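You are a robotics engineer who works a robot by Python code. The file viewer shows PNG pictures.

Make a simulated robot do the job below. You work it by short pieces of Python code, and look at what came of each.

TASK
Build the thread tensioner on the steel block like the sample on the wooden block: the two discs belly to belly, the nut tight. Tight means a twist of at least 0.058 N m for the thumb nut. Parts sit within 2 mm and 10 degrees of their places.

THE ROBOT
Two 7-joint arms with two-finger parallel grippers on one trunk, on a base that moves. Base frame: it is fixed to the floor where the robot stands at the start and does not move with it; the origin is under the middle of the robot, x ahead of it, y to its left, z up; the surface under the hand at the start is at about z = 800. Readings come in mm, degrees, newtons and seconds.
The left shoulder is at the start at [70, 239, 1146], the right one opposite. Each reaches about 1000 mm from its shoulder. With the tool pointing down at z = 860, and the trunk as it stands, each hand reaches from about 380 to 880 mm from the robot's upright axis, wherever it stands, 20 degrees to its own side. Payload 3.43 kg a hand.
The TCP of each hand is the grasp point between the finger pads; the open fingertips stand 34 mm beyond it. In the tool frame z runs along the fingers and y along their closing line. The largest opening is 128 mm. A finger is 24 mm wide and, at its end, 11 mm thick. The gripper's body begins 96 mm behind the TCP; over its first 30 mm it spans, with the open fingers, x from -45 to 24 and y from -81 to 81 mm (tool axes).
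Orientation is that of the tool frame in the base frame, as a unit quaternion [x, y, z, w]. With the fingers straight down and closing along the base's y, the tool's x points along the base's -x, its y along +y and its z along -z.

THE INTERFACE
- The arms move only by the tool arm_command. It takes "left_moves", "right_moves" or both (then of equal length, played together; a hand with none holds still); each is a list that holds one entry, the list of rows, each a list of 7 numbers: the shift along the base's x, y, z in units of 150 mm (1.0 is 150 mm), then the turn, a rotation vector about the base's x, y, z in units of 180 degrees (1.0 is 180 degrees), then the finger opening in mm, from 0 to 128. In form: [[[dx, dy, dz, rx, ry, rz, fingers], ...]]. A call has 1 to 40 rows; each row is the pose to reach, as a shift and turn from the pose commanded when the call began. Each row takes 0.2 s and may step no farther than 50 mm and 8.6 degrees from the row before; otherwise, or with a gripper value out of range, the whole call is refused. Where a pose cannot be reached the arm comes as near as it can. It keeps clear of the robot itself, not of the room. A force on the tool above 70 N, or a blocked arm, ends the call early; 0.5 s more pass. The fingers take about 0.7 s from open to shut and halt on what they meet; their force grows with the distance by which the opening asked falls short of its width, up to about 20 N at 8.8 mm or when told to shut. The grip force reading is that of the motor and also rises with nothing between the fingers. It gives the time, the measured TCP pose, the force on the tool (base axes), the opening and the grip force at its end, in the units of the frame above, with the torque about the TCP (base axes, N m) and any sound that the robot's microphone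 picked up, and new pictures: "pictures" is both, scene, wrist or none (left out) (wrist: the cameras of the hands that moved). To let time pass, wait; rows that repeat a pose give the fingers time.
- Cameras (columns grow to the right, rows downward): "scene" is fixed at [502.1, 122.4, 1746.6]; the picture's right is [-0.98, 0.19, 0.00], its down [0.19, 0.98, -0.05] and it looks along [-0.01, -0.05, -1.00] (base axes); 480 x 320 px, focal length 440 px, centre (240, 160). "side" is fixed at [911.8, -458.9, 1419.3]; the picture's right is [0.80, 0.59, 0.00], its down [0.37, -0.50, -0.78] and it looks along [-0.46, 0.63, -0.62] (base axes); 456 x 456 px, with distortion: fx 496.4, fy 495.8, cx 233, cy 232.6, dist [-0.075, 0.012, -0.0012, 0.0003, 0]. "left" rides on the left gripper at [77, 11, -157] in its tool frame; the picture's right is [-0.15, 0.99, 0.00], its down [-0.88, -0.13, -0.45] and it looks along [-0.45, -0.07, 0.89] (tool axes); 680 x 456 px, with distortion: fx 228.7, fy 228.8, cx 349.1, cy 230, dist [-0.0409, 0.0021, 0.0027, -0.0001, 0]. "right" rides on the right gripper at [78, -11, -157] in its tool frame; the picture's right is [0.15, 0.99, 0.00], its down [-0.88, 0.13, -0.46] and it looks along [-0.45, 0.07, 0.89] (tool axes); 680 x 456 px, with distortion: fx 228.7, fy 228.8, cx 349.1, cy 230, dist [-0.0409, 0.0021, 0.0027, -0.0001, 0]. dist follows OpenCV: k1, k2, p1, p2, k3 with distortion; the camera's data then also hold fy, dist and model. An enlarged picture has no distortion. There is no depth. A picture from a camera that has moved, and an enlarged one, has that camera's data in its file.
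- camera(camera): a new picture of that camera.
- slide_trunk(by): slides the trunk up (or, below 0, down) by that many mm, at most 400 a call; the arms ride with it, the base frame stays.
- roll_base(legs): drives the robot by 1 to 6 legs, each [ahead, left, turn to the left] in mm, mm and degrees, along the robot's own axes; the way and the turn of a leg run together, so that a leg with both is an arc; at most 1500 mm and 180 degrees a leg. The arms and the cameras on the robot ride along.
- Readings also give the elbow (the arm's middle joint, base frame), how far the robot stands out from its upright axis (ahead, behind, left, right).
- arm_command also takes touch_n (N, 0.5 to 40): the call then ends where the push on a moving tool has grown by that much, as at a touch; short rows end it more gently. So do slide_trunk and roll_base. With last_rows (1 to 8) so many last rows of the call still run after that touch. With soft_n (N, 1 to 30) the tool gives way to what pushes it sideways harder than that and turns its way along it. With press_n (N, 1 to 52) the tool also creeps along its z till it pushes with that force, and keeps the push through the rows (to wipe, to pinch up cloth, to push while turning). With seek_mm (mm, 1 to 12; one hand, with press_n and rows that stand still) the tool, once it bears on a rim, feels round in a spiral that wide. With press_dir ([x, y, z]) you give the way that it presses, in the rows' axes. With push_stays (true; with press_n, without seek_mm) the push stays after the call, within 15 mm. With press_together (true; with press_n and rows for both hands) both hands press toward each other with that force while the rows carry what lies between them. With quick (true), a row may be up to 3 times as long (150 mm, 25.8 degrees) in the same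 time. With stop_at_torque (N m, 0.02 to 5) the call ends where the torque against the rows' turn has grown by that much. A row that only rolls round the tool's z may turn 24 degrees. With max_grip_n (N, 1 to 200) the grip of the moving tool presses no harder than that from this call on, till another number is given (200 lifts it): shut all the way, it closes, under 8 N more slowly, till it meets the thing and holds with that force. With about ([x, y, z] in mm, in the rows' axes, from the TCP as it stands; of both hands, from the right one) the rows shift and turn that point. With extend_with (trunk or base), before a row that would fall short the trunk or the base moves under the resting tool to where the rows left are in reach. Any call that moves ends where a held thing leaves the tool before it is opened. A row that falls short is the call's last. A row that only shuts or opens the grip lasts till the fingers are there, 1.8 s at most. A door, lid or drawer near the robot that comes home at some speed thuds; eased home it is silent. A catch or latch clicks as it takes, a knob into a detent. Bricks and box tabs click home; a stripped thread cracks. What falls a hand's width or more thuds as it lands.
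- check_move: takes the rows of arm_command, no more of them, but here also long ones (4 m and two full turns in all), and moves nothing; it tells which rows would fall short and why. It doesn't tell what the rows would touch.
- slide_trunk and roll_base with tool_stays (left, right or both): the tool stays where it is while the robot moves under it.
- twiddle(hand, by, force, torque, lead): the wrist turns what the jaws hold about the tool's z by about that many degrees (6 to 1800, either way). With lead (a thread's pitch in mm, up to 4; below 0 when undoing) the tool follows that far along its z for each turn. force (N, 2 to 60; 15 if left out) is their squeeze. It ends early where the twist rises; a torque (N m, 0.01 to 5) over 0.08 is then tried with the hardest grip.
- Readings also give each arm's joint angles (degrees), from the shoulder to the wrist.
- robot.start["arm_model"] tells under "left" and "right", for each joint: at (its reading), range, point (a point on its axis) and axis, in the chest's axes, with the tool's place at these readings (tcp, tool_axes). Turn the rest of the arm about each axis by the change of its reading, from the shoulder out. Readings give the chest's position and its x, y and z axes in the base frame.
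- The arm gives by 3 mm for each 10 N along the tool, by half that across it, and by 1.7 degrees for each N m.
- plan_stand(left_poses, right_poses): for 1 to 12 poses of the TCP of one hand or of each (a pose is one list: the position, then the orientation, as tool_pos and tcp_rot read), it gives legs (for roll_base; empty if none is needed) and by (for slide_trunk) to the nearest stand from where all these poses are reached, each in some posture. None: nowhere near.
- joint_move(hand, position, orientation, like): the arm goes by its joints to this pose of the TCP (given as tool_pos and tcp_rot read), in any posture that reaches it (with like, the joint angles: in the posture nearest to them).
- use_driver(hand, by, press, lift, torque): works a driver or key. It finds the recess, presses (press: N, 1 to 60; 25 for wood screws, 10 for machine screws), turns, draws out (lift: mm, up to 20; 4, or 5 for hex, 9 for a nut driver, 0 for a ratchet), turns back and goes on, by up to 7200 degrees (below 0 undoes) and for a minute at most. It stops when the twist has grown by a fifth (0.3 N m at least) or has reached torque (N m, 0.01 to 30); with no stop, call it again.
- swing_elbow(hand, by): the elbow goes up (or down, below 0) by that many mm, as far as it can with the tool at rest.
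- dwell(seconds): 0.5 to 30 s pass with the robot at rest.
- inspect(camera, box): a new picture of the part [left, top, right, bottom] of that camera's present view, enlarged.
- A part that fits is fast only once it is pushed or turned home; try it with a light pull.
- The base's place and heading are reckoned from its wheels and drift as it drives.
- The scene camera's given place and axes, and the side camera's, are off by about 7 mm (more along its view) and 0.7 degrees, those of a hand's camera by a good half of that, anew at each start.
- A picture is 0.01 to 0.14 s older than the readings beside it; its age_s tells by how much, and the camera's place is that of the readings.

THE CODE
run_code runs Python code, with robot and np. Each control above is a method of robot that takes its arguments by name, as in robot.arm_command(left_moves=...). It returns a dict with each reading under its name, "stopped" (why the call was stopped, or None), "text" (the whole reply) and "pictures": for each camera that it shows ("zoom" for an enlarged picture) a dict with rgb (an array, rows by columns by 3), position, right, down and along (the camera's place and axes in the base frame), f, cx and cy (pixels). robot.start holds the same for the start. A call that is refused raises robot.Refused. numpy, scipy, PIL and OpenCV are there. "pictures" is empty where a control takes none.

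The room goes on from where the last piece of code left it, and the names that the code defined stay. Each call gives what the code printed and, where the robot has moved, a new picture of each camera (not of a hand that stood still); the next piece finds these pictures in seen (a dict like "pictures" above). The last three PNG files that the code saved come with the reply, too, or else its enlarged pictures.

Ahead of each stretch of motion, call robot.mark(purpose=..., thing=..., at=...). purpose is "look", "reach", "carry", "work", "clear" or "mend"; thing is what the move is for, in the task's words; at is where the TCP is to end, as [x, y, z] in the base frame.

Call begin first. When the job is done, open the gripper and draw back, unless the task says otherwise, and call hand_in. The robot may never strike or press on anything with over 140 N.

Request:
begin()

```text
The code runs in /workdir/runs/start0.
time: 0.0
left_tool_pos: [709.2, 222.5, 1107.4]
left_tcp_rot: [0.0, 1.0, -0.001, 0.001]
left_ft_force: [0.9, -0.1, 0.0]
left_wrist_torque: [0.03, 0.01, 0.0]
left_opening: 128.0
left_grip_force: 0.1
left_joint angles: [96.6, 27.4, -68.0, 70.7, 87.1, -115.4, 43.8]
left_elbow: [455.9, 409.6, 1202.0]
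right_tool_pos: [486.9, -188.8, 1144.4]
right_tcp_rot: [0.0, 1.0, 0.0, -0.001]
right_ft_force: [-0.6, 0.2, 0.9]
right_wrist_torque: [-0.03, 0.01, 0.01]
right_opening: 128.1
right_grip_force: 0.0
right_joint angles: [101.2, 38.3, -64.4, 114.1, -67.0, 115.1, -97.1]
right_elbow: [413.5, -483.2, 1231.0]
trunk travel left (down, up): [-626.0, 314.0]
robot x, y, heading: [1.1, -2.3, 0.1]
stands out: [767.0, 299.0, 496.0, 563.0]
chest position: [6.3, -0.3, 1145.2]
chest axes: [[1.0, 0.0, -0.0046], [0.0, 1.0, 0.0001], [0.0046, -0.0001, 1.0]]
at 0 s; pictures: scene, right, left, side
```

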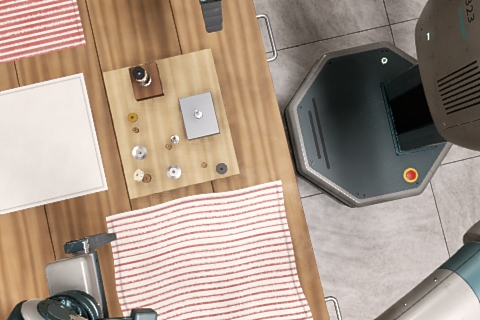

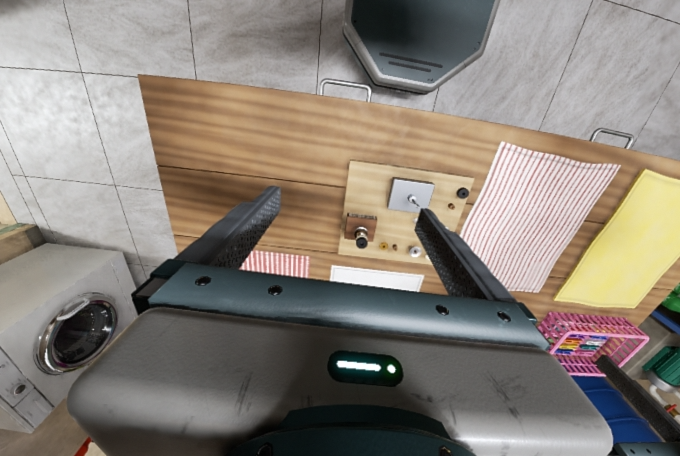

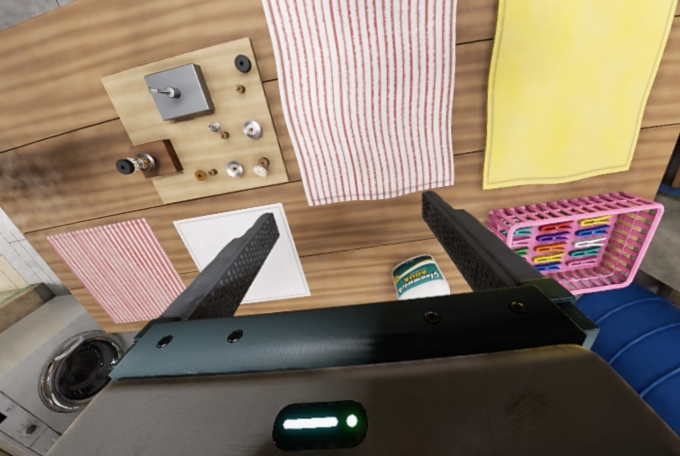

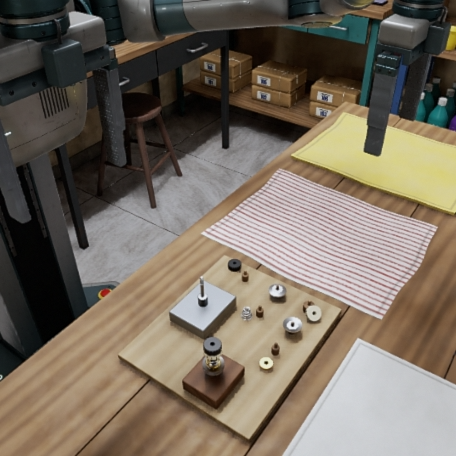

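```python
from PIL import Image
import json
def sv(p,name,scale=1):
    im=Image.fromarray(np.asarray(p['rgb']).astype('uint8'))
    if scale!=1: im=im.resize((int(im.width*scale),int(im.height*scale)),Image.LANCZOS)
    im.save(name)
Z={}
def insp(cam,box,name):
    r=robot.inspect(camera=cam,box=box)
    p=r['pictures']['zoom']; Z[name]=p
    sv(p,name+'.png')
    print(name,p['rgb'].shape,{k:v for k,v in p.items() if k!='rgb'})
    return p
insp('scene',[95,45,255,205],'sc1')
insp('side',[160,245,340,425],'si1')
insp('side',[175,325,251,401],'si2')
print(robot.start.keys())
print(robot.start['arm_model'])
```

```text
sc1 (320, 480, 3) {'position': array([ 502.1,  122.4, 1746.6]), 'right': array([-0.9808,  0.1949,  0.    ]), 'down': array([ 0.1946,  0.9794, -0.0532]), 'along': array([-0.0104, -0.0521, -0.9986]), 'f': 879.2, 'cx': 370.0, 'cy': 230.0, 'age_s': 0.061}
si1 (456, 456, 3) {'position': array([ 911.8, -458.9, 1419.3]), 'right': array([0.8047, 0.5937, 0.    ]), 'down': array([ 0.3707, -0.5025, -0.7811]), 'along': array([-0.4637,  0.6285, -0.6245]), 'f': 1234.1, 'cx': 185.0, 'cy': -30.8, 'age_s': 0.099}
si2 (456, 456, 3) {'position': array([ 911.8, -458.9, 1419.3]), 'right': array([0.8047, 0.5937, 0.    ]), 'down': array([ 0.3707, -0.5025, -0.7811]), 'along': array([-0.4637,  0.6285, -0.6245]), 'f': 2917.6, 'cx': 346.8, 'cy': -545.9, 'age_s': 0.099}
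dict_keys(['stopped', 'text', 'time', 'left_tool_pos', 'left_tcp_rot', 'left_ft_force', 'left_wrist_torque', 'left_opening', 'left_grip_force', 'left_joint angles', 'left_elbow', 'right_tool_pos', 'right_tcp_rot', 'right_ft_force', 'right_wrist_torque', 'right_opening', 'right_grip_force', 'right_joint angles', 'right_elbow', 'trunk travel left (down, up)', 'robot x, y, heading', 'stands out', 'chest position', 'chest axes', 'pictures', 'arm_model'])
{'left': {'at': [96.6, 27.44, -68.04, 70.74, 87.12, -115.37, 43.76], 'range': [[-66.0, 170.0], [-23.0, 147.0], [-147.0, 147.0], [2.0, 144.0], [-164.0, 164.0], [-115.0, 115.0], [-172.0, 172.0]], 'point': [[64.7, 163.4, 0.6], [64.7, 239.6, 0.6], [178.0, 298.8, 14.3], [454.6, 410.1, 59.8], [547.6, 365.9, 105.3], [696.1, 222.8, 204.5], [696.6, 222.9, 149.5]], 'axis': [[0.0, -1.0, 0.0001], [-0.1195, 0.0001, 0.9928], [-0.8811, -0.4608, -0.106], [0.2819, -0.3319, -0.9002], [-0.6491, 0.625, -0.4337], [-0.6915, -0.7223, -0.006], [-0.0083, -0.0003, 1.0]], 'slides': [False, False, False, False, False, False, False], 'tcp': [698.1, 222.9, -31.5], 'tool_axes': [[-1.0, -0.0002, -0.0083], [-0.0002, 1.0, 0.0003], [0.0083, 0.0003, -1.0]]}, 'right': {'at': [101.2, 38.29, -64.37, 114.05, -67.05, 115.1, -97.06], 'range': [[-66.0, 170.0], [-23.0, 147.0], [-147.0, 147.0], [2.0, 144.0], [-164.0, 164.0], [-115.0, 115.0], [-172.0, 172.0]], 'point': [[64.7, -163.1, 0.7], [64.7, -239.3, 0.7], [163.6, -318.9, 20.8], [409.4, -481.6, 85.0], [450.1, -393.9, 142.6], [474.8, -188.1, 239.8], [475.2, -188.1, 184.8]], 'axis': [[0.0, -1.0, 0.0001], [0.1988, -0.0001, -0.98], [0.7693, -0.6196, 0.1561], [-0.4419, -0.3394, 0.8304], [0.1079, 0.8988, 0.4248], [-0.9924, 0.123, -0.0081], [0.0082, -0.0003, -1.0]], 'slides': [False, False, False, False, False, False, False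], 'tcp': [476.7, -188.2, 3.8], 'tool_axes': [[-1.0, 0.0001, -0.0082], [0.0001, 1.0, -0.0003], [0.0082, -0.0003, -1.0]]}}
at 0 s; pictures: sc1.png, si1.png, si2.png
```

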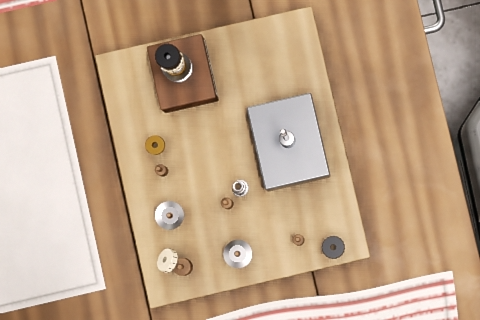

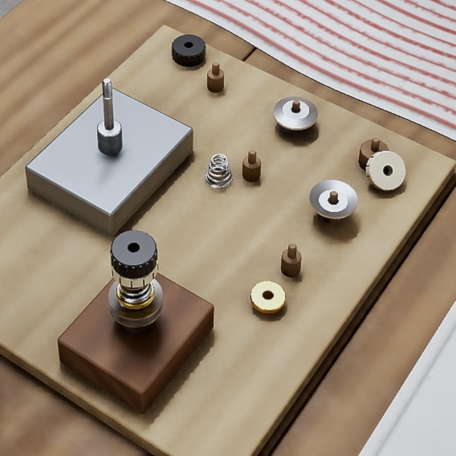

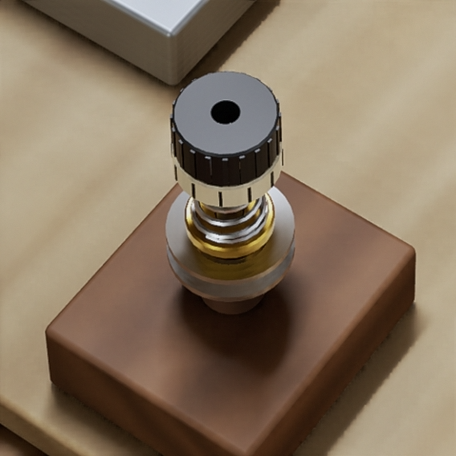

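```python
insp('side',[258,275,334,351],'si3')
insp('side',[218,290,294,376-10],'si4')
insp('side',[180,250,256,326],'si5')
```

```text
si3 (456, 456, 3) {'position': array([ 911.8, -458.9, 1419.3]), 'right': array([0.8047, 0.5937, 0.    ]), 'down': array([ 0.3707, -0.5025, -0.7811]), 'along': array([-0.4637,  0.6285, -0.6245]), 'f': 2936.9, 'cx': -147.3, 'cy': -251.5, 'age_s': 0.099}
si4 (456, 456, 3) {'position': array([ 911.8, -458.9, 1419.3]), 'right': array([0.8047, 0.5937, 0.    ]), 'down': array([ 0.3707, -0.5025, -0.7811]), 'along': array([-0.4637,  0.6285, -0.6245]), 'f': 2936.9, 'cx': 90.8, 'cy': -340.5, 'age_s': 0.099}
si5 (456, 456, 3) {'position': array([ 911.8, -458.9, 1419.3]), 'right': array([0.8047, 0.5937, 0.    ]), 'down': array([ 0.3707, -0.5025, -0.7811]), 'along': array([-0.4637,  0.6285, -0.6245]), 'f': 2959.9, 'cx': 318.0, 'cy': -103.9, 'age_s': 0.099}
at 0 s; pictures: si3.png, si4.png, si5.png
```

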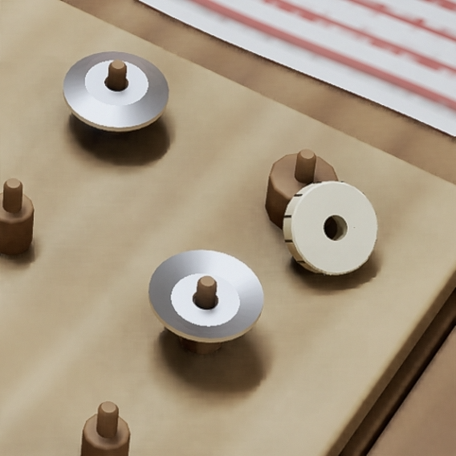

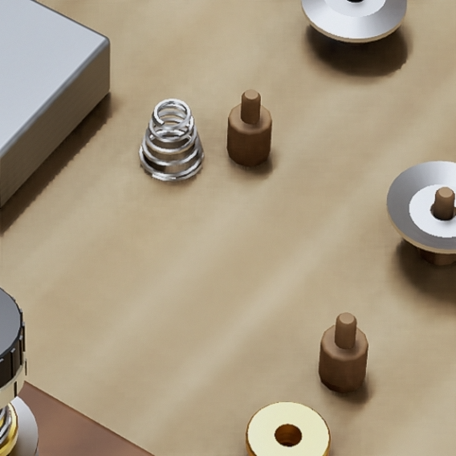

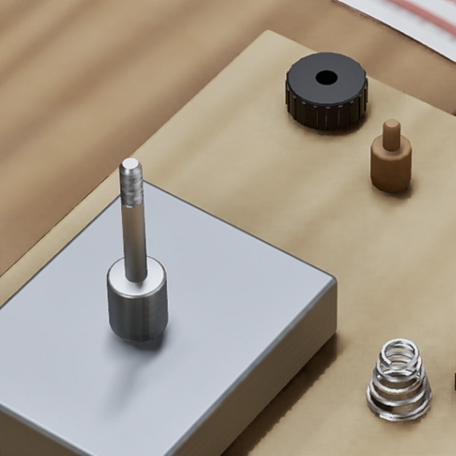

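```python
insp('left',[180,110,294,186],'l1')
insp('left',[100,120,214,196],'l2')
insp('right',[330,190,444,266],'r1')
```

```text
l1 (455, 680, 3) {'position': array([ 632.1,  235.7, 1264.9]), 'right': array([1.470e-01, 9.891e-01, 2.000e-04]), 'down': array([ 0.8811, -0.1311,  0.4544]), 'along': array([ 0.4495, -0.0667, -0.8907]), 'f': 1287.0, 'cx': 990.1, 'cy': 704.4, 'age_s': 0.049}
l2 (455, 680, 3) {'position': array([ 632.1,  235.7, 1264.9]), 'right': array([1.470e-01, 9.891e-01, 2.000e-04]), 'down': array([ 0.8811, -0.1311,  0.4544]), 'along': array([ 0.4495, -0.0667, -0.8907]), 'f': 1209.4, 'cx': 1406.1, 'cy': 632.8, 'age_s': 0.049}
r1 (455, 680, 3) {'position': array([ 410.2, -201.2, 1300.2]), 'right': array([-0.1449,  0.9894,  0.0012]), 'down': array([0.8815, 0.1286, 0.4544]), 'along': array([ 0.4495,  0.0669, -0.8908]), 'f': 1353.4, 'cx': 113.0, 'cy': 240.5, 'age_s': 0.038}
at 0 s; pictures: l1.png, l2.png, r1.png
```

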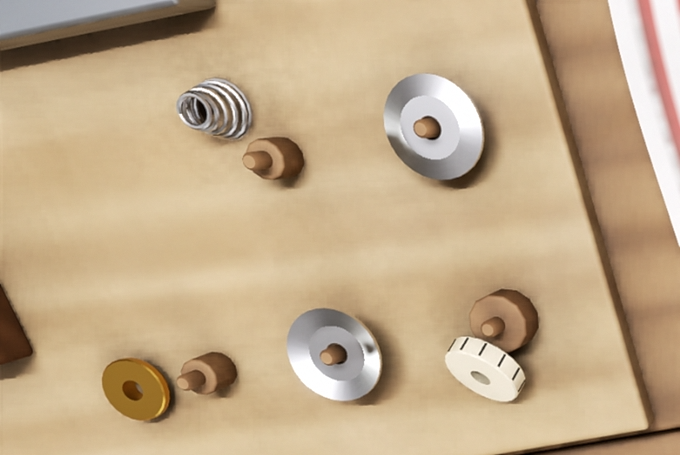

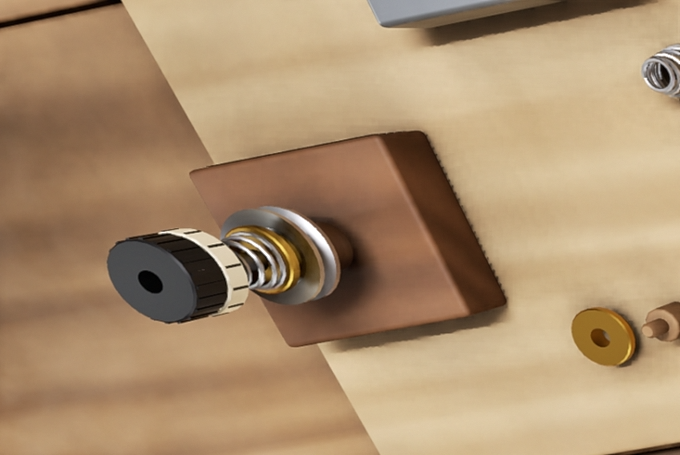

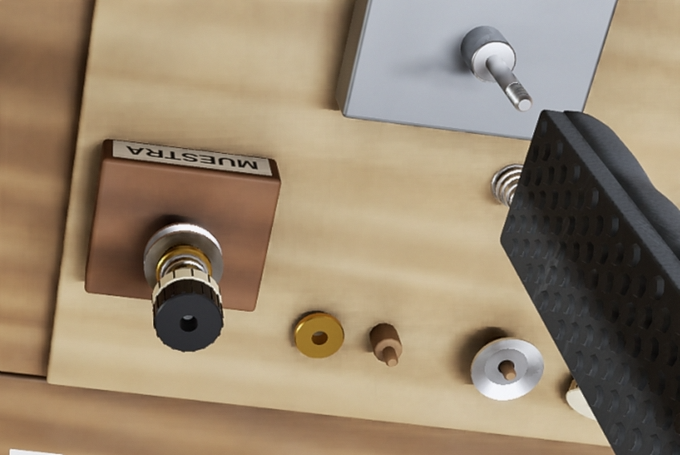

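```python
insp('scene',[115,132,195,186],'sc2')
insp('scene',[110,55,190,109],'sc3')
insp('scene',[165,90,245,144],'sc4')
```

```text
sc2 (320, 480, 3) {'position': array([ 502.1,  122.4, 1746.6]), 'right': array([-0.9808,  0.1949,  0.    ]), 'down': array([ 0.1946,  0.9794, -0.0532]), 'along': array([-0.0104, -0.0521, -0.9986]), 'f': 2605.0, 'cx': 743.7, 'cy': 165.9, 'age_s': 0.061}
sc3 (320, 480, 3) {'position': array([ 502.1,  122.4, 1746.6]), 'right': array([-0.9808,  0.1949,  0.    ]), 'down': array([ 0.1946,  0.9794, -0.0532]), 'along': array([-0.0104, -0.0521, -0.9986]), 'f': 2605.0, 'cx': 773.3, 'cy': 622.2, 'age_s': 0.061}
sc4 (320, 480, 3) {'position': array([ 502.1,  122.4, 1746.6]), 'right': array([-0.9808,  0.1949,  0.    ]), 'down': array([ 0.1946,  0.9794, -0.0532]), 'along': array([-0.0104, -0.0521, -0.9986]), 'f': 2605.0, 'cx': 447.4, 'cy': 414.8, 'age_s': 0.061}
at 0 s; pictures: sc2.png, sc3.png, sc4.png
```

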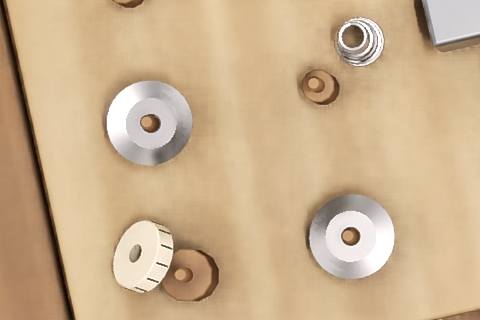

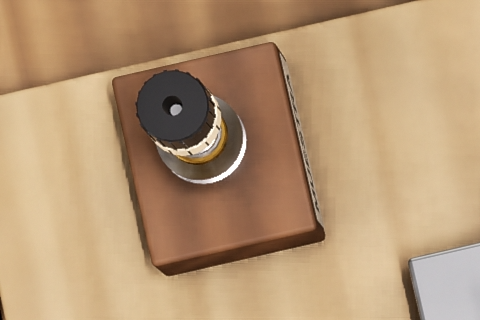

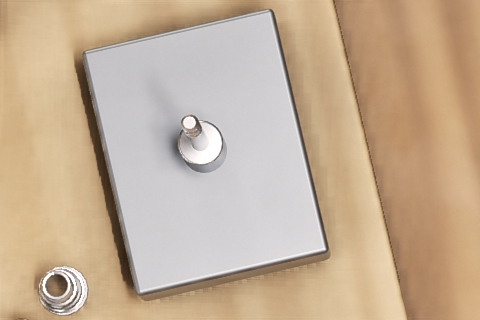

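```python
insp('left',[140,48,254,124],'l3')
insp('right',[375,165,489,241],'r2')
insp('scene',[165,135,245,189],'sc5')
```

```text
l3 (455, 680, 3) {'position': array([ 632.1,  235.7, 1264.9]), 'right': array([1.470e-01, 9.891e-01, 2.000e-04]), 'down': array([ 0.8811, -0.1311,  0.4544]), 'along': array([ 0.4495, -0.0667, -0.8907]), 'f': 1182.1, 'cx': 1170.1, 'cy': 1014.7, 'age_s': 0.049}
r2 (455, 680, 3) {'position': array([ 410.2, -201.2, 1300.2]), 'right': array([-0.1449,  0.9894,  0.0012]), 'down': array([0.8815, 0.1286, 0.4544]), 'along': array([ 0.4495,  0.0669, -0.8908]), 'f': 1329.8, 'cx': -150.8, 'cy': 389.6, 'age_s': 0.038}
sc5 (320, 480, 3) {'position': array([ 502.1,  122.4, 1746.6]), 'right': array([-0.9808,  0.1949,  0.    ]), 'down': array([ 0.1946,  0.9794, -0.0532]), 'along': array([-0.0104, -0.0521, -0.9986]), 'f': 2605.0, 'cx': 447.4, 'cy': 148.1, 'age_s': 0.061}
at 0 s; pictures: l3.png, r2.png, sc5.png
```

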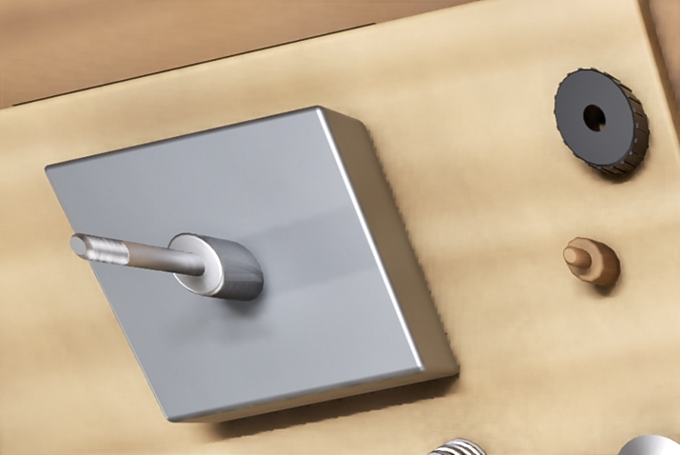

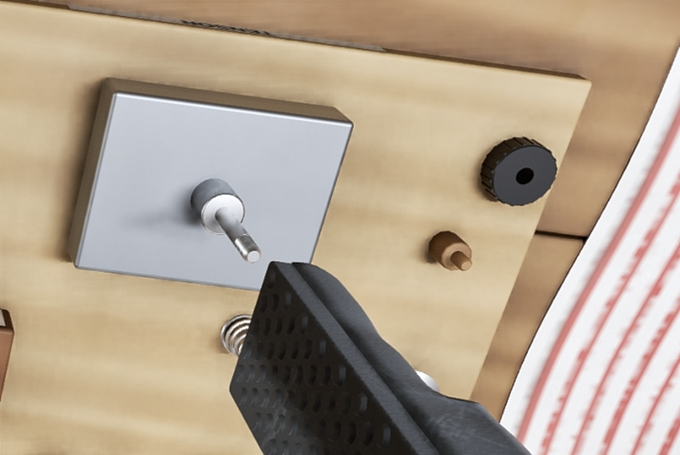

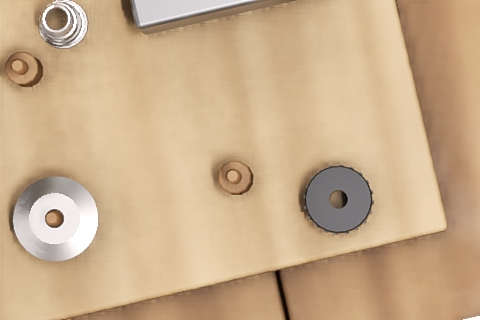

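```python
insp('scene',[105,100,185,154],'sc6')
def crop(name,box,scale,out):
    im=Image.fromarray(np.asarray(Z[name]['rgb']).astype('uint8')).crop(box)
    im=im.resize((int(im.width*scale),int(im.height*scale)),Image.BICUBIC); im.save(out)
crop('l2',(90,180,380,350),3.5,'c1.png')
crop('si2',(140,60,320,330),3.5,'c2.png')
```

```text
sc6 (320, 480, 3) {'position': array([ 502.1,  122.4, 1746.6]), 'right': array([-0.9808,  0.1949,  0.    ]), 'down': array([ 0.1946,  0.9794, -0.0532]), 'along': array([-0.0104, -0.0521, -0.9986]), 'f': 2605.0, 'cx': 803.0, 'cy': 355.6, 'age_s': 0.061}
at 0 s; pictures: sc6.png, c1.png, c2.png
```

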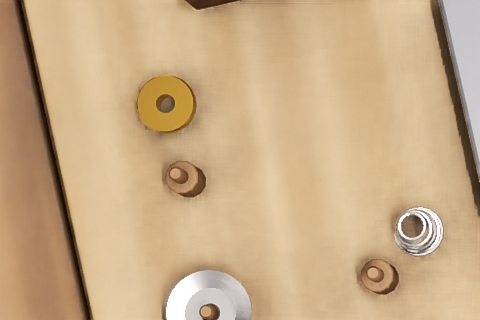

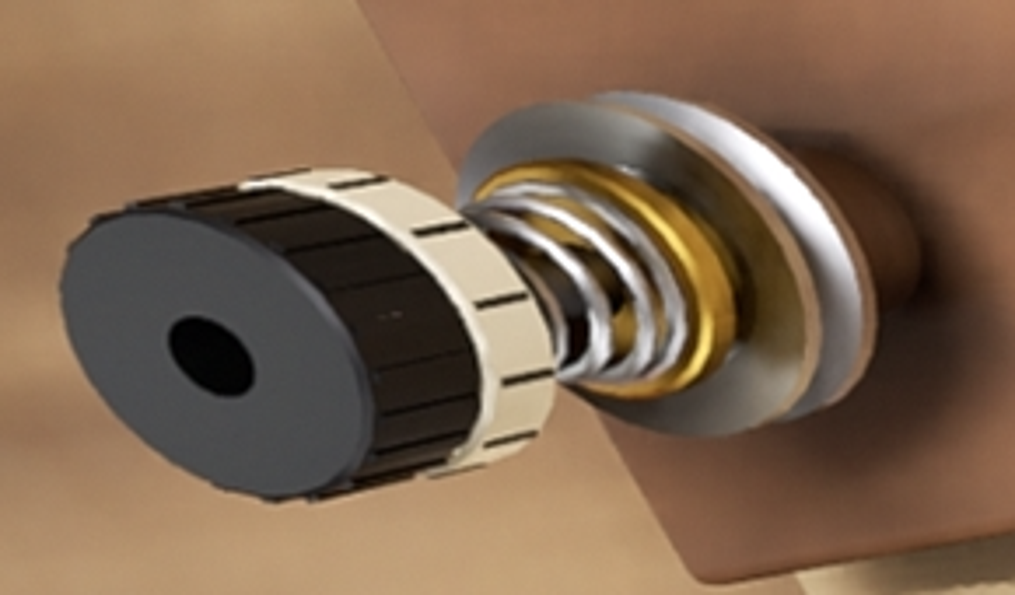

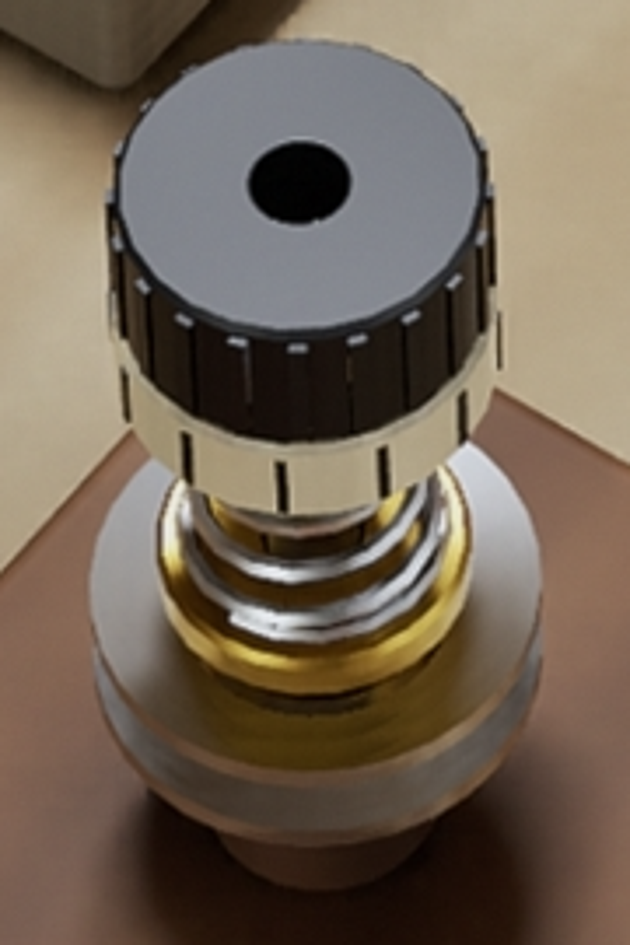

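```python
from scipy.spatial.transform import Rotation as Rot
from scipy.optimize import least_squares
np.set_printoptions(precision=2,suppress=True,linewidth=150)
obs={
'post':[('si5',130,164),('r1',524.5,105),('r2',253,256),('sc4',189,122),('l3',78,245)],
'peg_spring':[('si4',251,94),('l1',249,161),('sc2',313,83),('sc6',373,272)],
'peg_washer':[('si4',346,318),('si3',107,406),('l1',184,383),('r1',392,362),('sc6',175,174)],
'peg_nut':[('si5',392,123),('l3',570,255),('r2',465,265),('sc5',232,176)],
'peg_A':[('si3',117,66),('l1',421,128),('sc2',349,235.5)],
'peg_B':[('si3',206,281),('l1',327,357),('sc2',147,122),('r1',510,375)],
'peg_dial':[('si3',306,153),('l1',489,329),('sc2',181,274)],
'sample_top':[('si2',226,112),('l2',150,281.5),('r1',188.5,323),('sc3',172,105)],
'nut_top':[('si5',326,77.5),('l3',594.5,117.5),('r2',525,176),('sc5',338,199)],
'washer_top':[('si4',288,434.5),('l1',133,390),('r1',319.5,337.5),('sc6',165,103.5)],
'dial_face':[('si3',335,228),('l1',481,377.5),('sc2',135,253)],
'blk1':[('l3',46,167),('r2',114,92),('sc4',271,10)],
'blk2':[('l3',319,106),('r2',352,123),('sc4',327,250)],
'blk3':[('l3',421,369),('sc4',138,293),('si5',336,278)],
'blk4':[('l3',167,420),('r2',75,266),('sc4',84,52)],
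'spring_top':[('si4',172,112),('l1',192,109),('sc2',352,36)],
}
camof=lambda n:{'si':'side','sc':'scene'}.get(n[:2], 'left' if n[0]=='l' else 'right')
def camR(p): return np.array([p['right'],p['down'],p['along']],float)
def proj(p,X,dp=np.zeros(3),dr=np.zeros(3)):
    Rm=camR(p)@Rot.from_rotvec(dr).as_matrix().T
    c=(np.asarray(X,float)-(p['position']+dp))@Rm.T
    return np.stack([p['cx']+p['f']*c[...,0]/c[...,2],p['cy']+p['f']*c[...,1]/c[...,2]],-1)
cams=['scene','side','left','right']; names=list(obs)
def res(x):
    C=x[:24].reshape(4,6); P=x[24:].reshape(-1,3); r=[]
    for i,n in enumerate(names):
        for im,u,v in obs[n]:
            k=cams.index(camof(im))
            r+=list((proj(Z[im],P[i],C[k,:3],np.radians(C[k,3:]))-[u,v])/1.0)
    for k in range(4):
        s=1 if k<2 else .55
        r+=list(C[k,:3]/(5*s))+list(C[k,3:]/(.45*s))
    return np.array(r)
x0=np.r_[np.zeros(24),np.tile([620,0,830],len(names))].astype(float)
S=least_squares(res,x0)
C0=S.x[:24].reshape(4,6);P0=dict(zip(names,S.x[24:].reshape(-1,3)))
print(C0); 
for n in names: print(n,P0[n])
print(np.sqrt(np.mean(S.fun[:-24]**2)), np.abs(S.fun[:-24]).max())
cov=np.linalg.inv(S.jac.T@S.jac); print(np.sqrt(np.diag(cov))[24:27])
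```

```text
[[-0.31 -4.62 -1.22 -0.1   0.27 -0.72]
 [ 1.89 -0.59  2.05  0.08 -0.16 -0.42]
 [ 0.37 -0.31 -5.59  0.19  0.17  0.15]
 [-0.85  1.88  5.33  0.11 -0.34  0.23]]
post [551.7  -40.61 891.45]
peg_spring [629.03   8.94 833.9 ]
peg_washer [689.89 -39.61 833.31]
peg_nut [563.04  62.59 834.13]
peg_A [627.73  63.88 833.44]
peg_B [688.77  10.25 833.48]
peg_dial [687.67  65.29 834.02]
sample_top [ 646.84 -135.79  897.18]
nut_top [528.79  77.91 822.52]
washer_top [691.77 -67.74 817.88]
dial_face [703.91  53.97 824.66]
blk1 [518.73 -85.07 830.27]
blk2 [516.85   2.94 831.64]
blk3 [585.07   4.13 832.53]
blk4 [586.68 -83.96 830.95]
spring_top [612.84  -5.06 828.78]
0.3428188039769035 0.9884643129792607
[2.09 2.06 3.23]
at 0 s; pictures: none, as the robot has not moved
```

```python
import cv2
from scipy import ndimage as ndi
def corr(p,c):
    q=dict(p); Rm=camR(p)@Rot.from_rotvec(np.radians(c[3:])).as_matrix().T
    q['position']=p['position']+c[:3]; q['right'],q['down'],q['along']=Rm; return q
def Zc0(n): return corr(Z[n],C0[cams.index(camof(n))])
def ray(p,u,v):
    d=np.array([(u-p['cx'])/p['f'],(v-p['cy'])/p['f'],1.])@camR(p); return d/np.linalg.norm(d)
def atz(p,u,v,z):
    d=ray(p,u,v); return p['position']+d*(z-p['position'][2])/d[2]
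def circ(c,r,n=(0,0,1),t=None):
    n=np.array(n,float);n/=np.linalg.norm(n)
    a=np.array([1.,0,0]);a=a-n*(a@n);a/=np.linalg.norm(a);b=np.cross(n,a)
    if t is None:t=np.linspace(0,2*np.pi,72,endpoint=False)
    return np.array(c)+r*(np.cos(t)[:,None]*a+np.sin(t)[:,None]*b)
def overlay(p,curves,box=None,scale=4,pts=()):
    im=np.asarray(p['rgb']).astype('uint8')
    if box is None:
        U=np.vstack([proj(p,c) for c in curves]); box=[int(U[:,0].min()-15),int(U[:,1].min()-15),int(U[:,0].max()+15),int(U[:,1].max()+15)]
    I=Image.fromarray(im).crop(box); I=np.array(I.resize((int(I.width*scale),int(I.height*scale)),Image.BICUBIC))
    cols=[(255,0,0),(0,220,0),(0,100,255),(255,0,255),(0,255,255),(255,255,0)]
    for i,c in enumerate(curves):
        U=(proj(p,c)-box[:2]+.5)*scale-.5
        for u in np.atleast_2d(U): cv2.circle(I,(int(round(u[0])),int(round(u[1]))),1,cols[i%6],-1)
    for u in pts:
        u=(np.array(u)-box[:2]+.5)*scale-.5; cv2.circle(I,(int(round(u[0])),int(round(u[1]))),1,(255,255,0),-1)
    return I
def tile(ims,name):
    h=max(i.shape[0] for i in ims)
    Image.fromarray(np.hstack([np.pad(i,((0,h-i.shape[0]),(0,4),(0,0))) for i in ims])).save(name)
def cropa(p,box,scale):
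    return overlay(p,[],box,scale)
tile([cropa(Z['si3'],[255,135,395,290],5),cropa(Z['l1'],[430,275,555,415],5)],'c1.png')
tile([cropa(Z['sc2'],[100,205,230,315],6)],'c2.png')
tile([cropa(Z['si3'],[50,40,180,170],5),cropa(Z['si3'],[140,240,275,370],5)],'c3.png')
```

```text
at 0 s; pictures: c1.png, c2.png, c3.png
```

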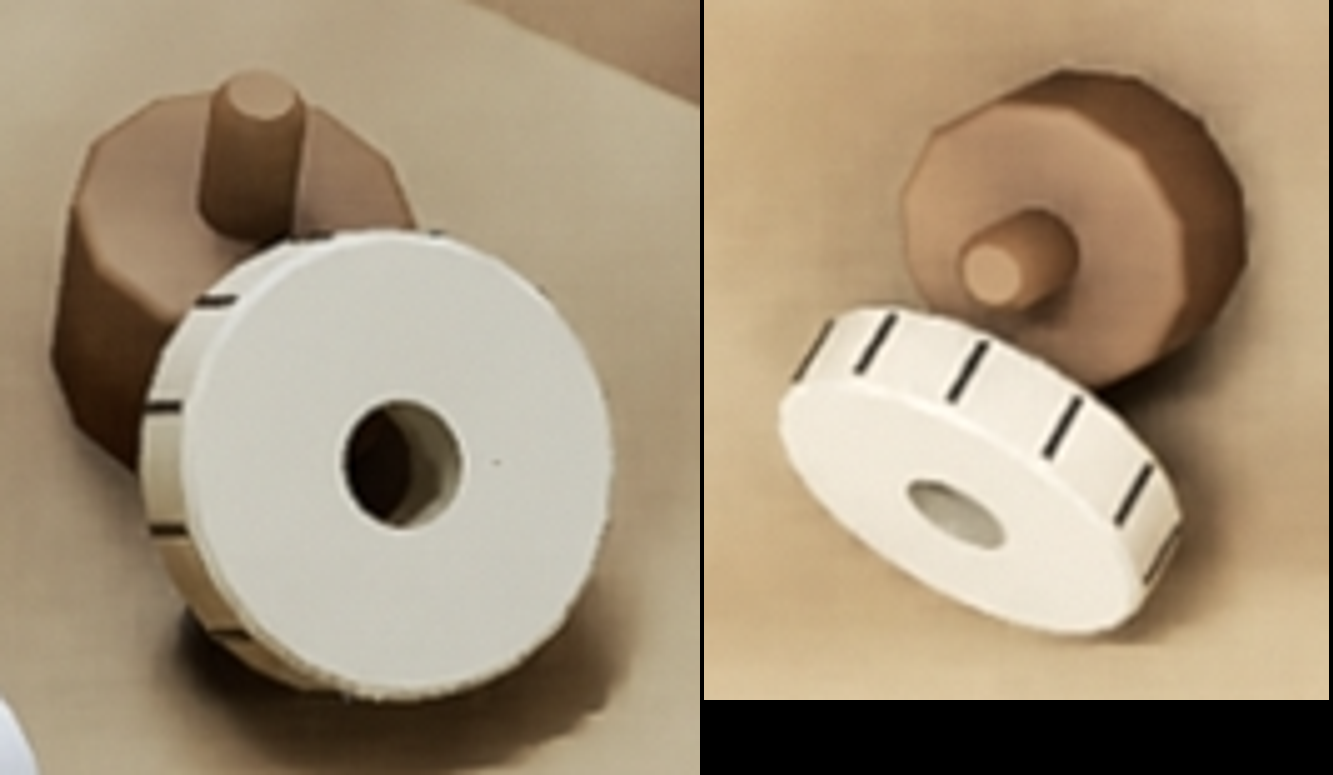

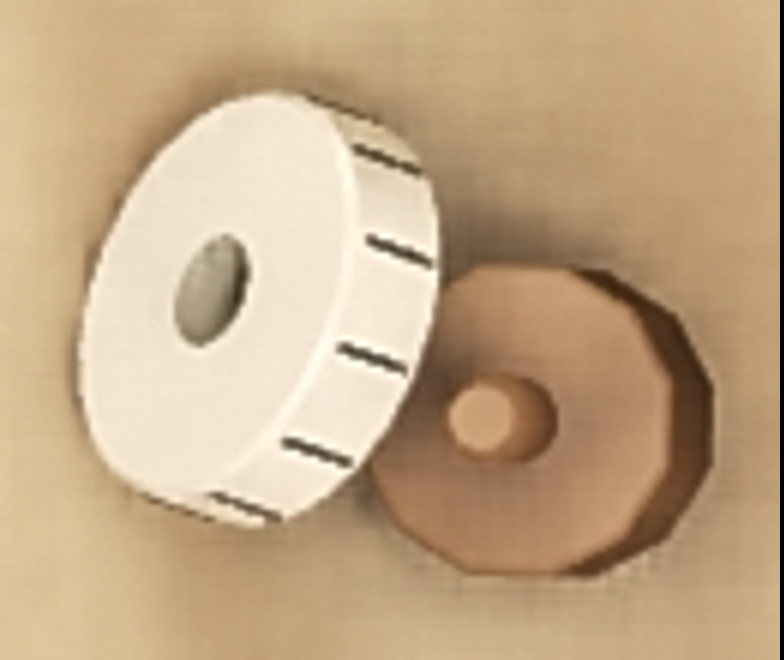

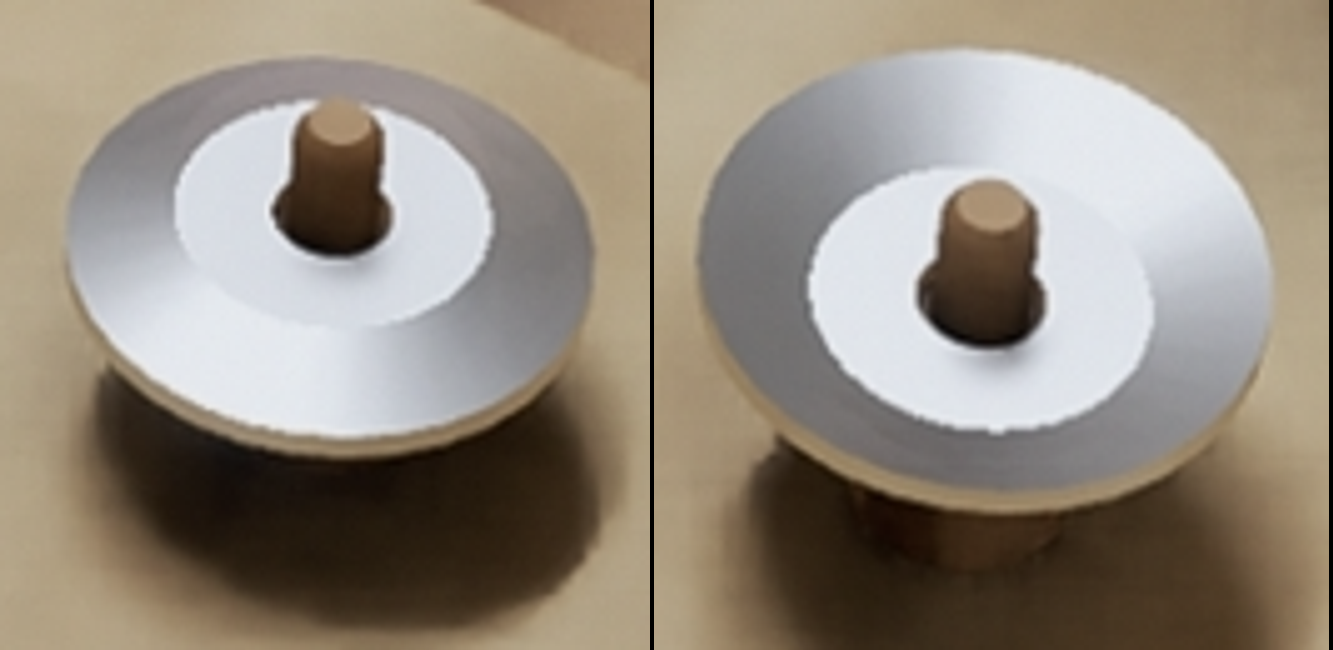

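```python
def uncrop(pts,box,scale,xoff=0): 
    return (np.array(pts,float)-[xoff,0]+.5)/scale-.5+box[:2]
def circ_res(p,pts,c,r,n):
    U=proj(p,circ(c,r,n,np.linspace(0,2*np.pi,721)))
    out=[]
    cen=proj(p,np.array(c))
    for q in pts:
        d=np.linalg.norm(U-q,axis=1);i=min(np.argmin(d),719)
        t=U[i+1]-U[i];t/=np.linalg.norm(t);nn=np.array([t[1],-t[0]])
        out.append((q-U[i])@nn)
    return out
D={'si3':(uncrop([(186,450),(245,305),(390,232),(545,295),(611,450),(565,610),(410,688),(250,630)],[255,135],5),uncrop([(343,460),(402,400),(463,465),(402,528)],[255,135],5)),
 'l1':(uncrop([(780,420),(850,378),(950,402),(1050,465),(1125,545),(1140,595),(1080,632),(950,595),(840,515)],[430,275],5,704),uncrop([(907,490),(1003,540),(968,496),(945,533)],[430,275],5,704)),
 'sc2':(uncrop([(270,92),(345,150),(352,250),(320,365),(250,460),(150,498),(85,430),(82,320),(125,205),(190,128)],[100,205],6),uncrop([(228,233),(197,348),(178,285),(247,295)],[100,205],6))}
def nvec(th,az): return np.array([np.sin(th)*np.cos(az),np.sin(th)*np.sin(az),np.cos(th)])
def f(x):
    r=[]
    for k,(a,b) in D.items():
        r+=circ_res(Zc0(k),a,x[:3],x[5],nvec(x[3],x[4]))+circ_res(Zc0(k),b,x[:3],x[6],nvec(x[3],x[4]))
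    return r
s=least_squares(f,np.r_[P0['dial_face'],.7,-.6,12,3.3],diff_step=1e-5)
print('dial',s.x[:3],np.degrees(s.x[3:5]),s.x[5:],np.std(s.fun))
def flat(n,pts,xy,z0):
    s=least_squares(lambda x:circ_res(Zc0(n),pts,[xy[0]+x[2]*.8,xy[1]+x[2]*.59,x[0]],x[1],(0,0,1)),[z0,10,0.01],diff_step=1e-4);return s.x
print('A rim top',flat('si3',uncrop([(66,235),(330,57),(595,260),(330,436),(140,370),(500,115)],[50,40],5),P0['peg_A'],824))
print('A flat',flat('si3',uncrop([(175,210),(493,220),(335,326),(250,113),(430,125)],[50,40],5),P0['peg_A'],824))
print('B rim top',flat('si3',uncrop([(697,250),(970,48),(1272,290),(1000,493),(790,420),(1180,120)],[140,240],5,654),P0['peg_B'],824))
print('B flat',flat('si3',uncrop([(809,290),(1154,305),(990,431),(900,178)],[140,240],5,654),P0['peg_B'],824))
def zon(p,u,v,xy):
    s=least_squares(lambda z:proj(p,np.array([xy[0],xy[1],z[0]]))-[u,v],[840.]);return round(s.x[0],2)
def sc(p,X): return ((np.array(X)-p['position'])@p['along'])/p['f']
p=Zc0('si5');print('shoulder',zon(p,137,277,P0['post']),'thread end',zon(p,133,200,P0['post']),'post dia',23*sc(p,P0['post']),'shoulder dia',59*sc(p,P0['post']-[0,0,40]))
print('shoulder l3',zon(Zc0('l3'),195,265,P0['post']))
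print('nut dia',80*sc(p,P0['nut_top']),84*sc(p,P0['nut_top']),'hole',22*sc(p,P0['nut_top']))
p=Zc0('si4');print('washer dia',84*sc(p,P0['washer_top']),27*sc(p,P0['washer_top']),'spring',65*sc(p,P0['spring_top']),38*sc(p,P0['spring_top']),zon(p,171.5,158,P0['spring_top']))
p=Zc0('si2');xy=P0['sample_top']
for nm,pts in {'nut top':[(118,180),(300,42),(483,190),(300,330)],'nut bot':[(120,330),(200,420),(300,441),(400,420),(480,330)],'dial bot':[(135,440),(220,500),(300,513),(400,495),(480,420)],'washer bot':[(160,580),(230,672),(315,695),(400,672),(470,580)],'discB top':[(90,590),(180,730),(320,770),(460,725),(543,580)],'discA bot':[(95,690),(180,805),(320,845),(460,795),(543,670)]}.items():
    print(nm,flat('si2',uncrop(pts,[140,60],3.5),xy,880))
print(atz(Zc0('l3'),460,374,813), 'block bottom', zon(Zc0('l3'),460,374,P0['blk3']), zon(Zc0('si5'),337,333,P0['blk3']))
```

```text
dial [703.69  54.16 824.74] [ 42.19 -35.05] [12.32  3.45] 0.7016294904192655
A rim top [824.35  15.01   0.27]
A flat [827.04   9.03   0.39]
B rim top [828.76  15.11   0.26]
B flat [826.29   9.02   0.31]
shoulder 849.87 thread end 878.47 post dia 5.919097224629119 shoulder dia 15.682028923361777
shoulder l3 849.54
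nut dia 24.06252871246513 25.265655148088385 hole 6.617195395927911
washer dia 20.778574313269342 6.678827457836574 spring 17.60457772111006 10.29190697541819 810.25
nut top [-2043211.34  1634209.92  -149465.49]
nut bot [886.38  12.06  -0.12]
dial bot [879.88  12.75  -0.09]
washer bot [ -802.16 -1209.78   -61.07]
discB top [856.11  15.07   0.24]
discA bot [-4874.08 -4095.64    38.68]
[586.16   5.55 813.  ] block bottom 809.45 810.58
at 0 s; pictures: none, as the robot has not moved
```

```python
insp('side',[232,325,308,401],'si6')
tile([cropa(Z['si6'],[145,175,275,295],5),cropa(Z['l1'],[90,345,190,435],6)],'c1.png')
tile([cropa(Z['r1'],[280,295,360,370],7),cropa(Z['r1'],[130,210,240,360],5)],'c2.png')
tile([cropa(Z['si4'],[125,85,220,195],6),cropa(Z['l1'],[165,65,265,150],7)],'c3.png')
```

```text
si6 (456, 456, 3) {'position': array([ 911.8, -458.9, 1419.3]), 'right': array([0.8 , 0.59, 0.  ]), 'down': array([ 0.37, -0.5 , -0.78]), 'along': array([-0.46,  0.63, -0.62]), 'f': 2908.0, 'cx': 8.9, 'cy': -543.6, 'age_s': 0.099}
at 0 s; pictures: c1.png, c2.png, c3.png
```

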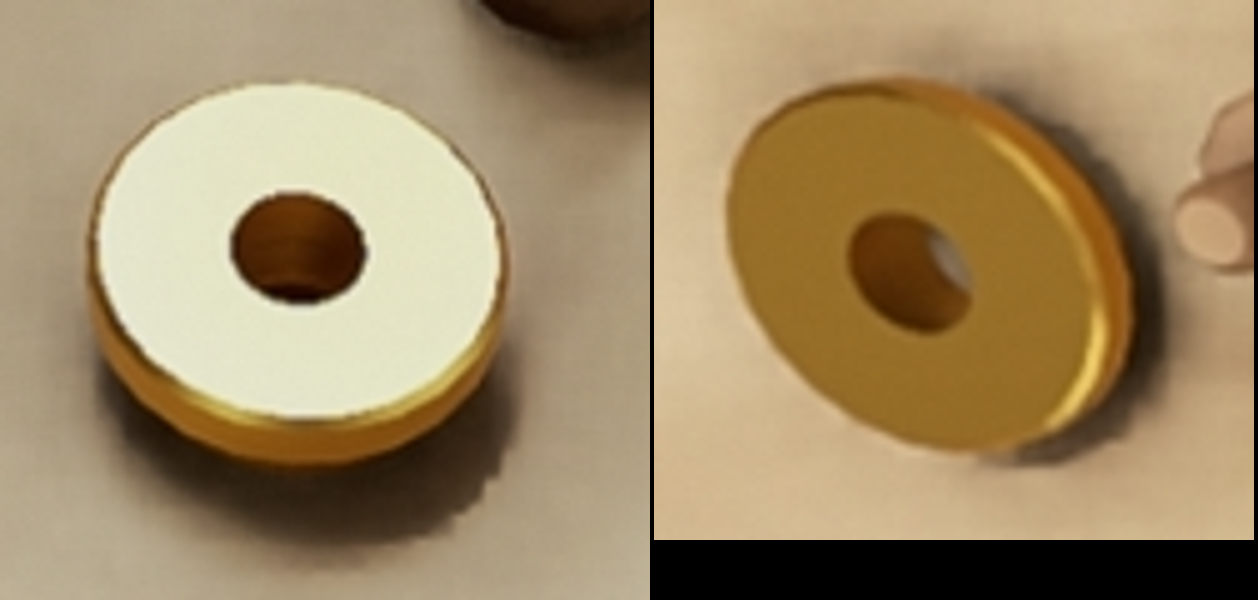

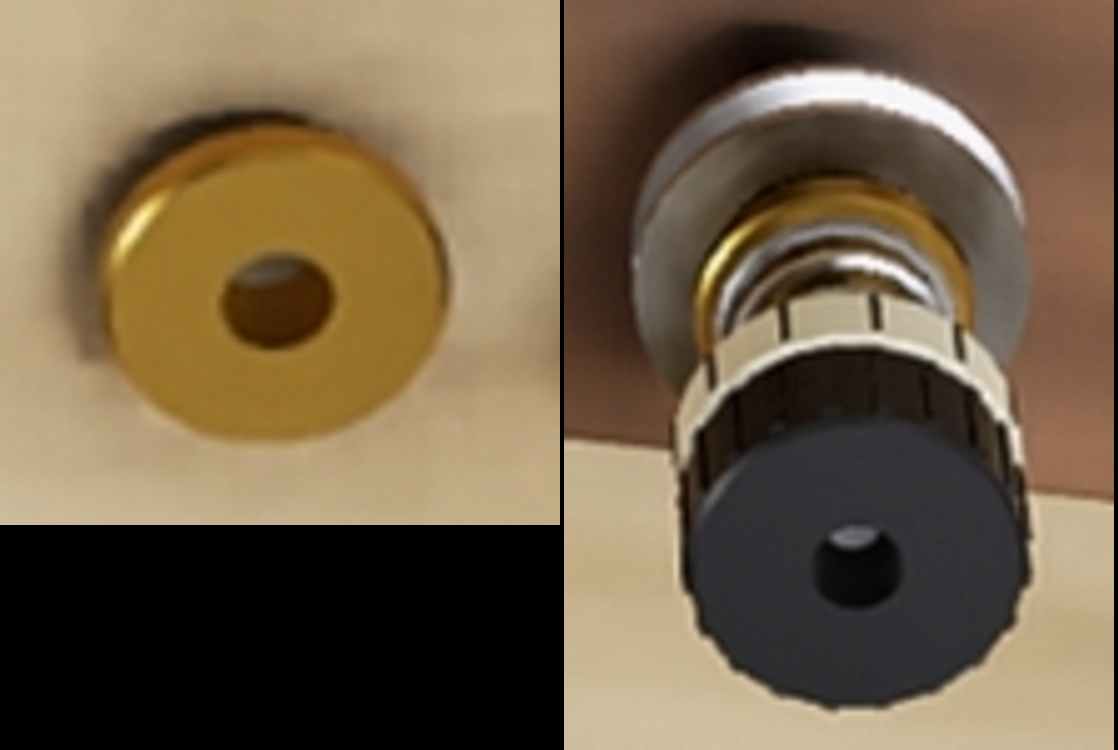

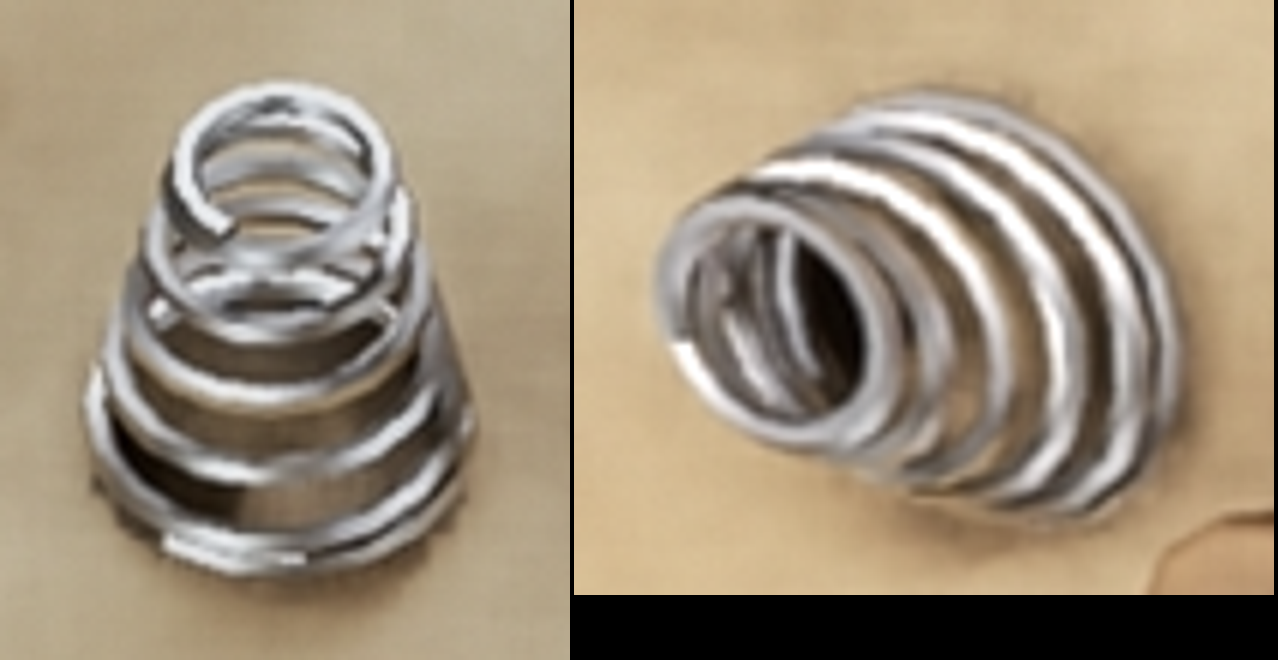

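```python
insp('right',[225,170,339,246],'r3')
tile([cropa(Z['r3'],[230,70,400,260],4),cropa(Z['r2'],[210,240,350,420],4)],'c1.png')
ST=robot.start
def pose(r=None):
    r=r or ST
    return np.array(r['right_tool_pos'],float),Rot.from_quat(r['right_tcp_rot'])
print(ST['right_tool_pos'],ST['right_tcp_rot'])
with np.printoptions(precision=5): print({k:v for k,v in ST['pictures']['right'].items() if k!='rgb'})
RD=Rot.from_quat([0,1,0,0])
def ori(yaw,tilt=0):
    # tilt>0: the gripper's body leans away from its camera side
    return Rot.from_euler('z',yaw,degrees=True)*Rot.from_euler('y',tilt,degrees=True)*RD
p0,R0=pose()
def row(p,R,o,base): return [float(v) for v in np.r_[(np.array(p)-base[0])/150,(R*base[1].inv()).as_rotvec()/np.pi,o]]
seq=[([628,64,885],ori(0)),([628,64,853],ori(0)),([552,-40,940],ori(0)),([552,-40,878],ori(0)),([692,-68,848],ori(60)),([613,-5,845],ori(33)),([701,56,850],ori(-35)),([710,50,850],ori(-35,21)),([717,45,845],ori(-35,42)),([552,-40,940],ori(0)),([529,78,847],ori(0))]
r=robot.check_move(right_moves=[[row(p,R,44,(p0,R0)) for p,R in seq]]);print(r['text'])
```

```text
r3 (455, 680, 3) {'position': array([ 410.2, -201.2, 1300.2]), 'right': array([-0.14,  0.99,  0.  ]), 'down': array([0.88, 0.13, 0.45]), 'along': array([ 0.45,  0.07, -0.89]), 'f': 1339.9, 'cx': 739.0, 'cy': 360.1, 'age_s': 0.038}
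[486.9, -188.8, 1144.4] [0.0, 1.0, 0.0, -0.001]
{'position': array([ 410.2, -201.2, 1300.2]), 'right': array([-0.1449,  0.9894,  0.0012]), 'down': array([0.8815, 0.1286, 0.4544]), 'along': array([ 0.4495,  0.0669, -0.8908]), 'f': 228.7, 'cx': 349.1, 'cy': 230.0, 'fy': 228.8, 'dist': array([-0.0409,  0.0021,  0.0027, -0.0001,  0.    ]), 'model': 'radial', 'age_s': 0.038}
right hand would fall short: row 5, 9, 10 (row 5: joint 7 at its end (1 is at the shoulder); short by 15.0 mm and 6.0 degrees; another posture of the arm reaches the last pose; with extend_with the robot looks for a place from which the rows are in reach)
at 0 s; pictures: scene, side, r3.png, c1.png
```

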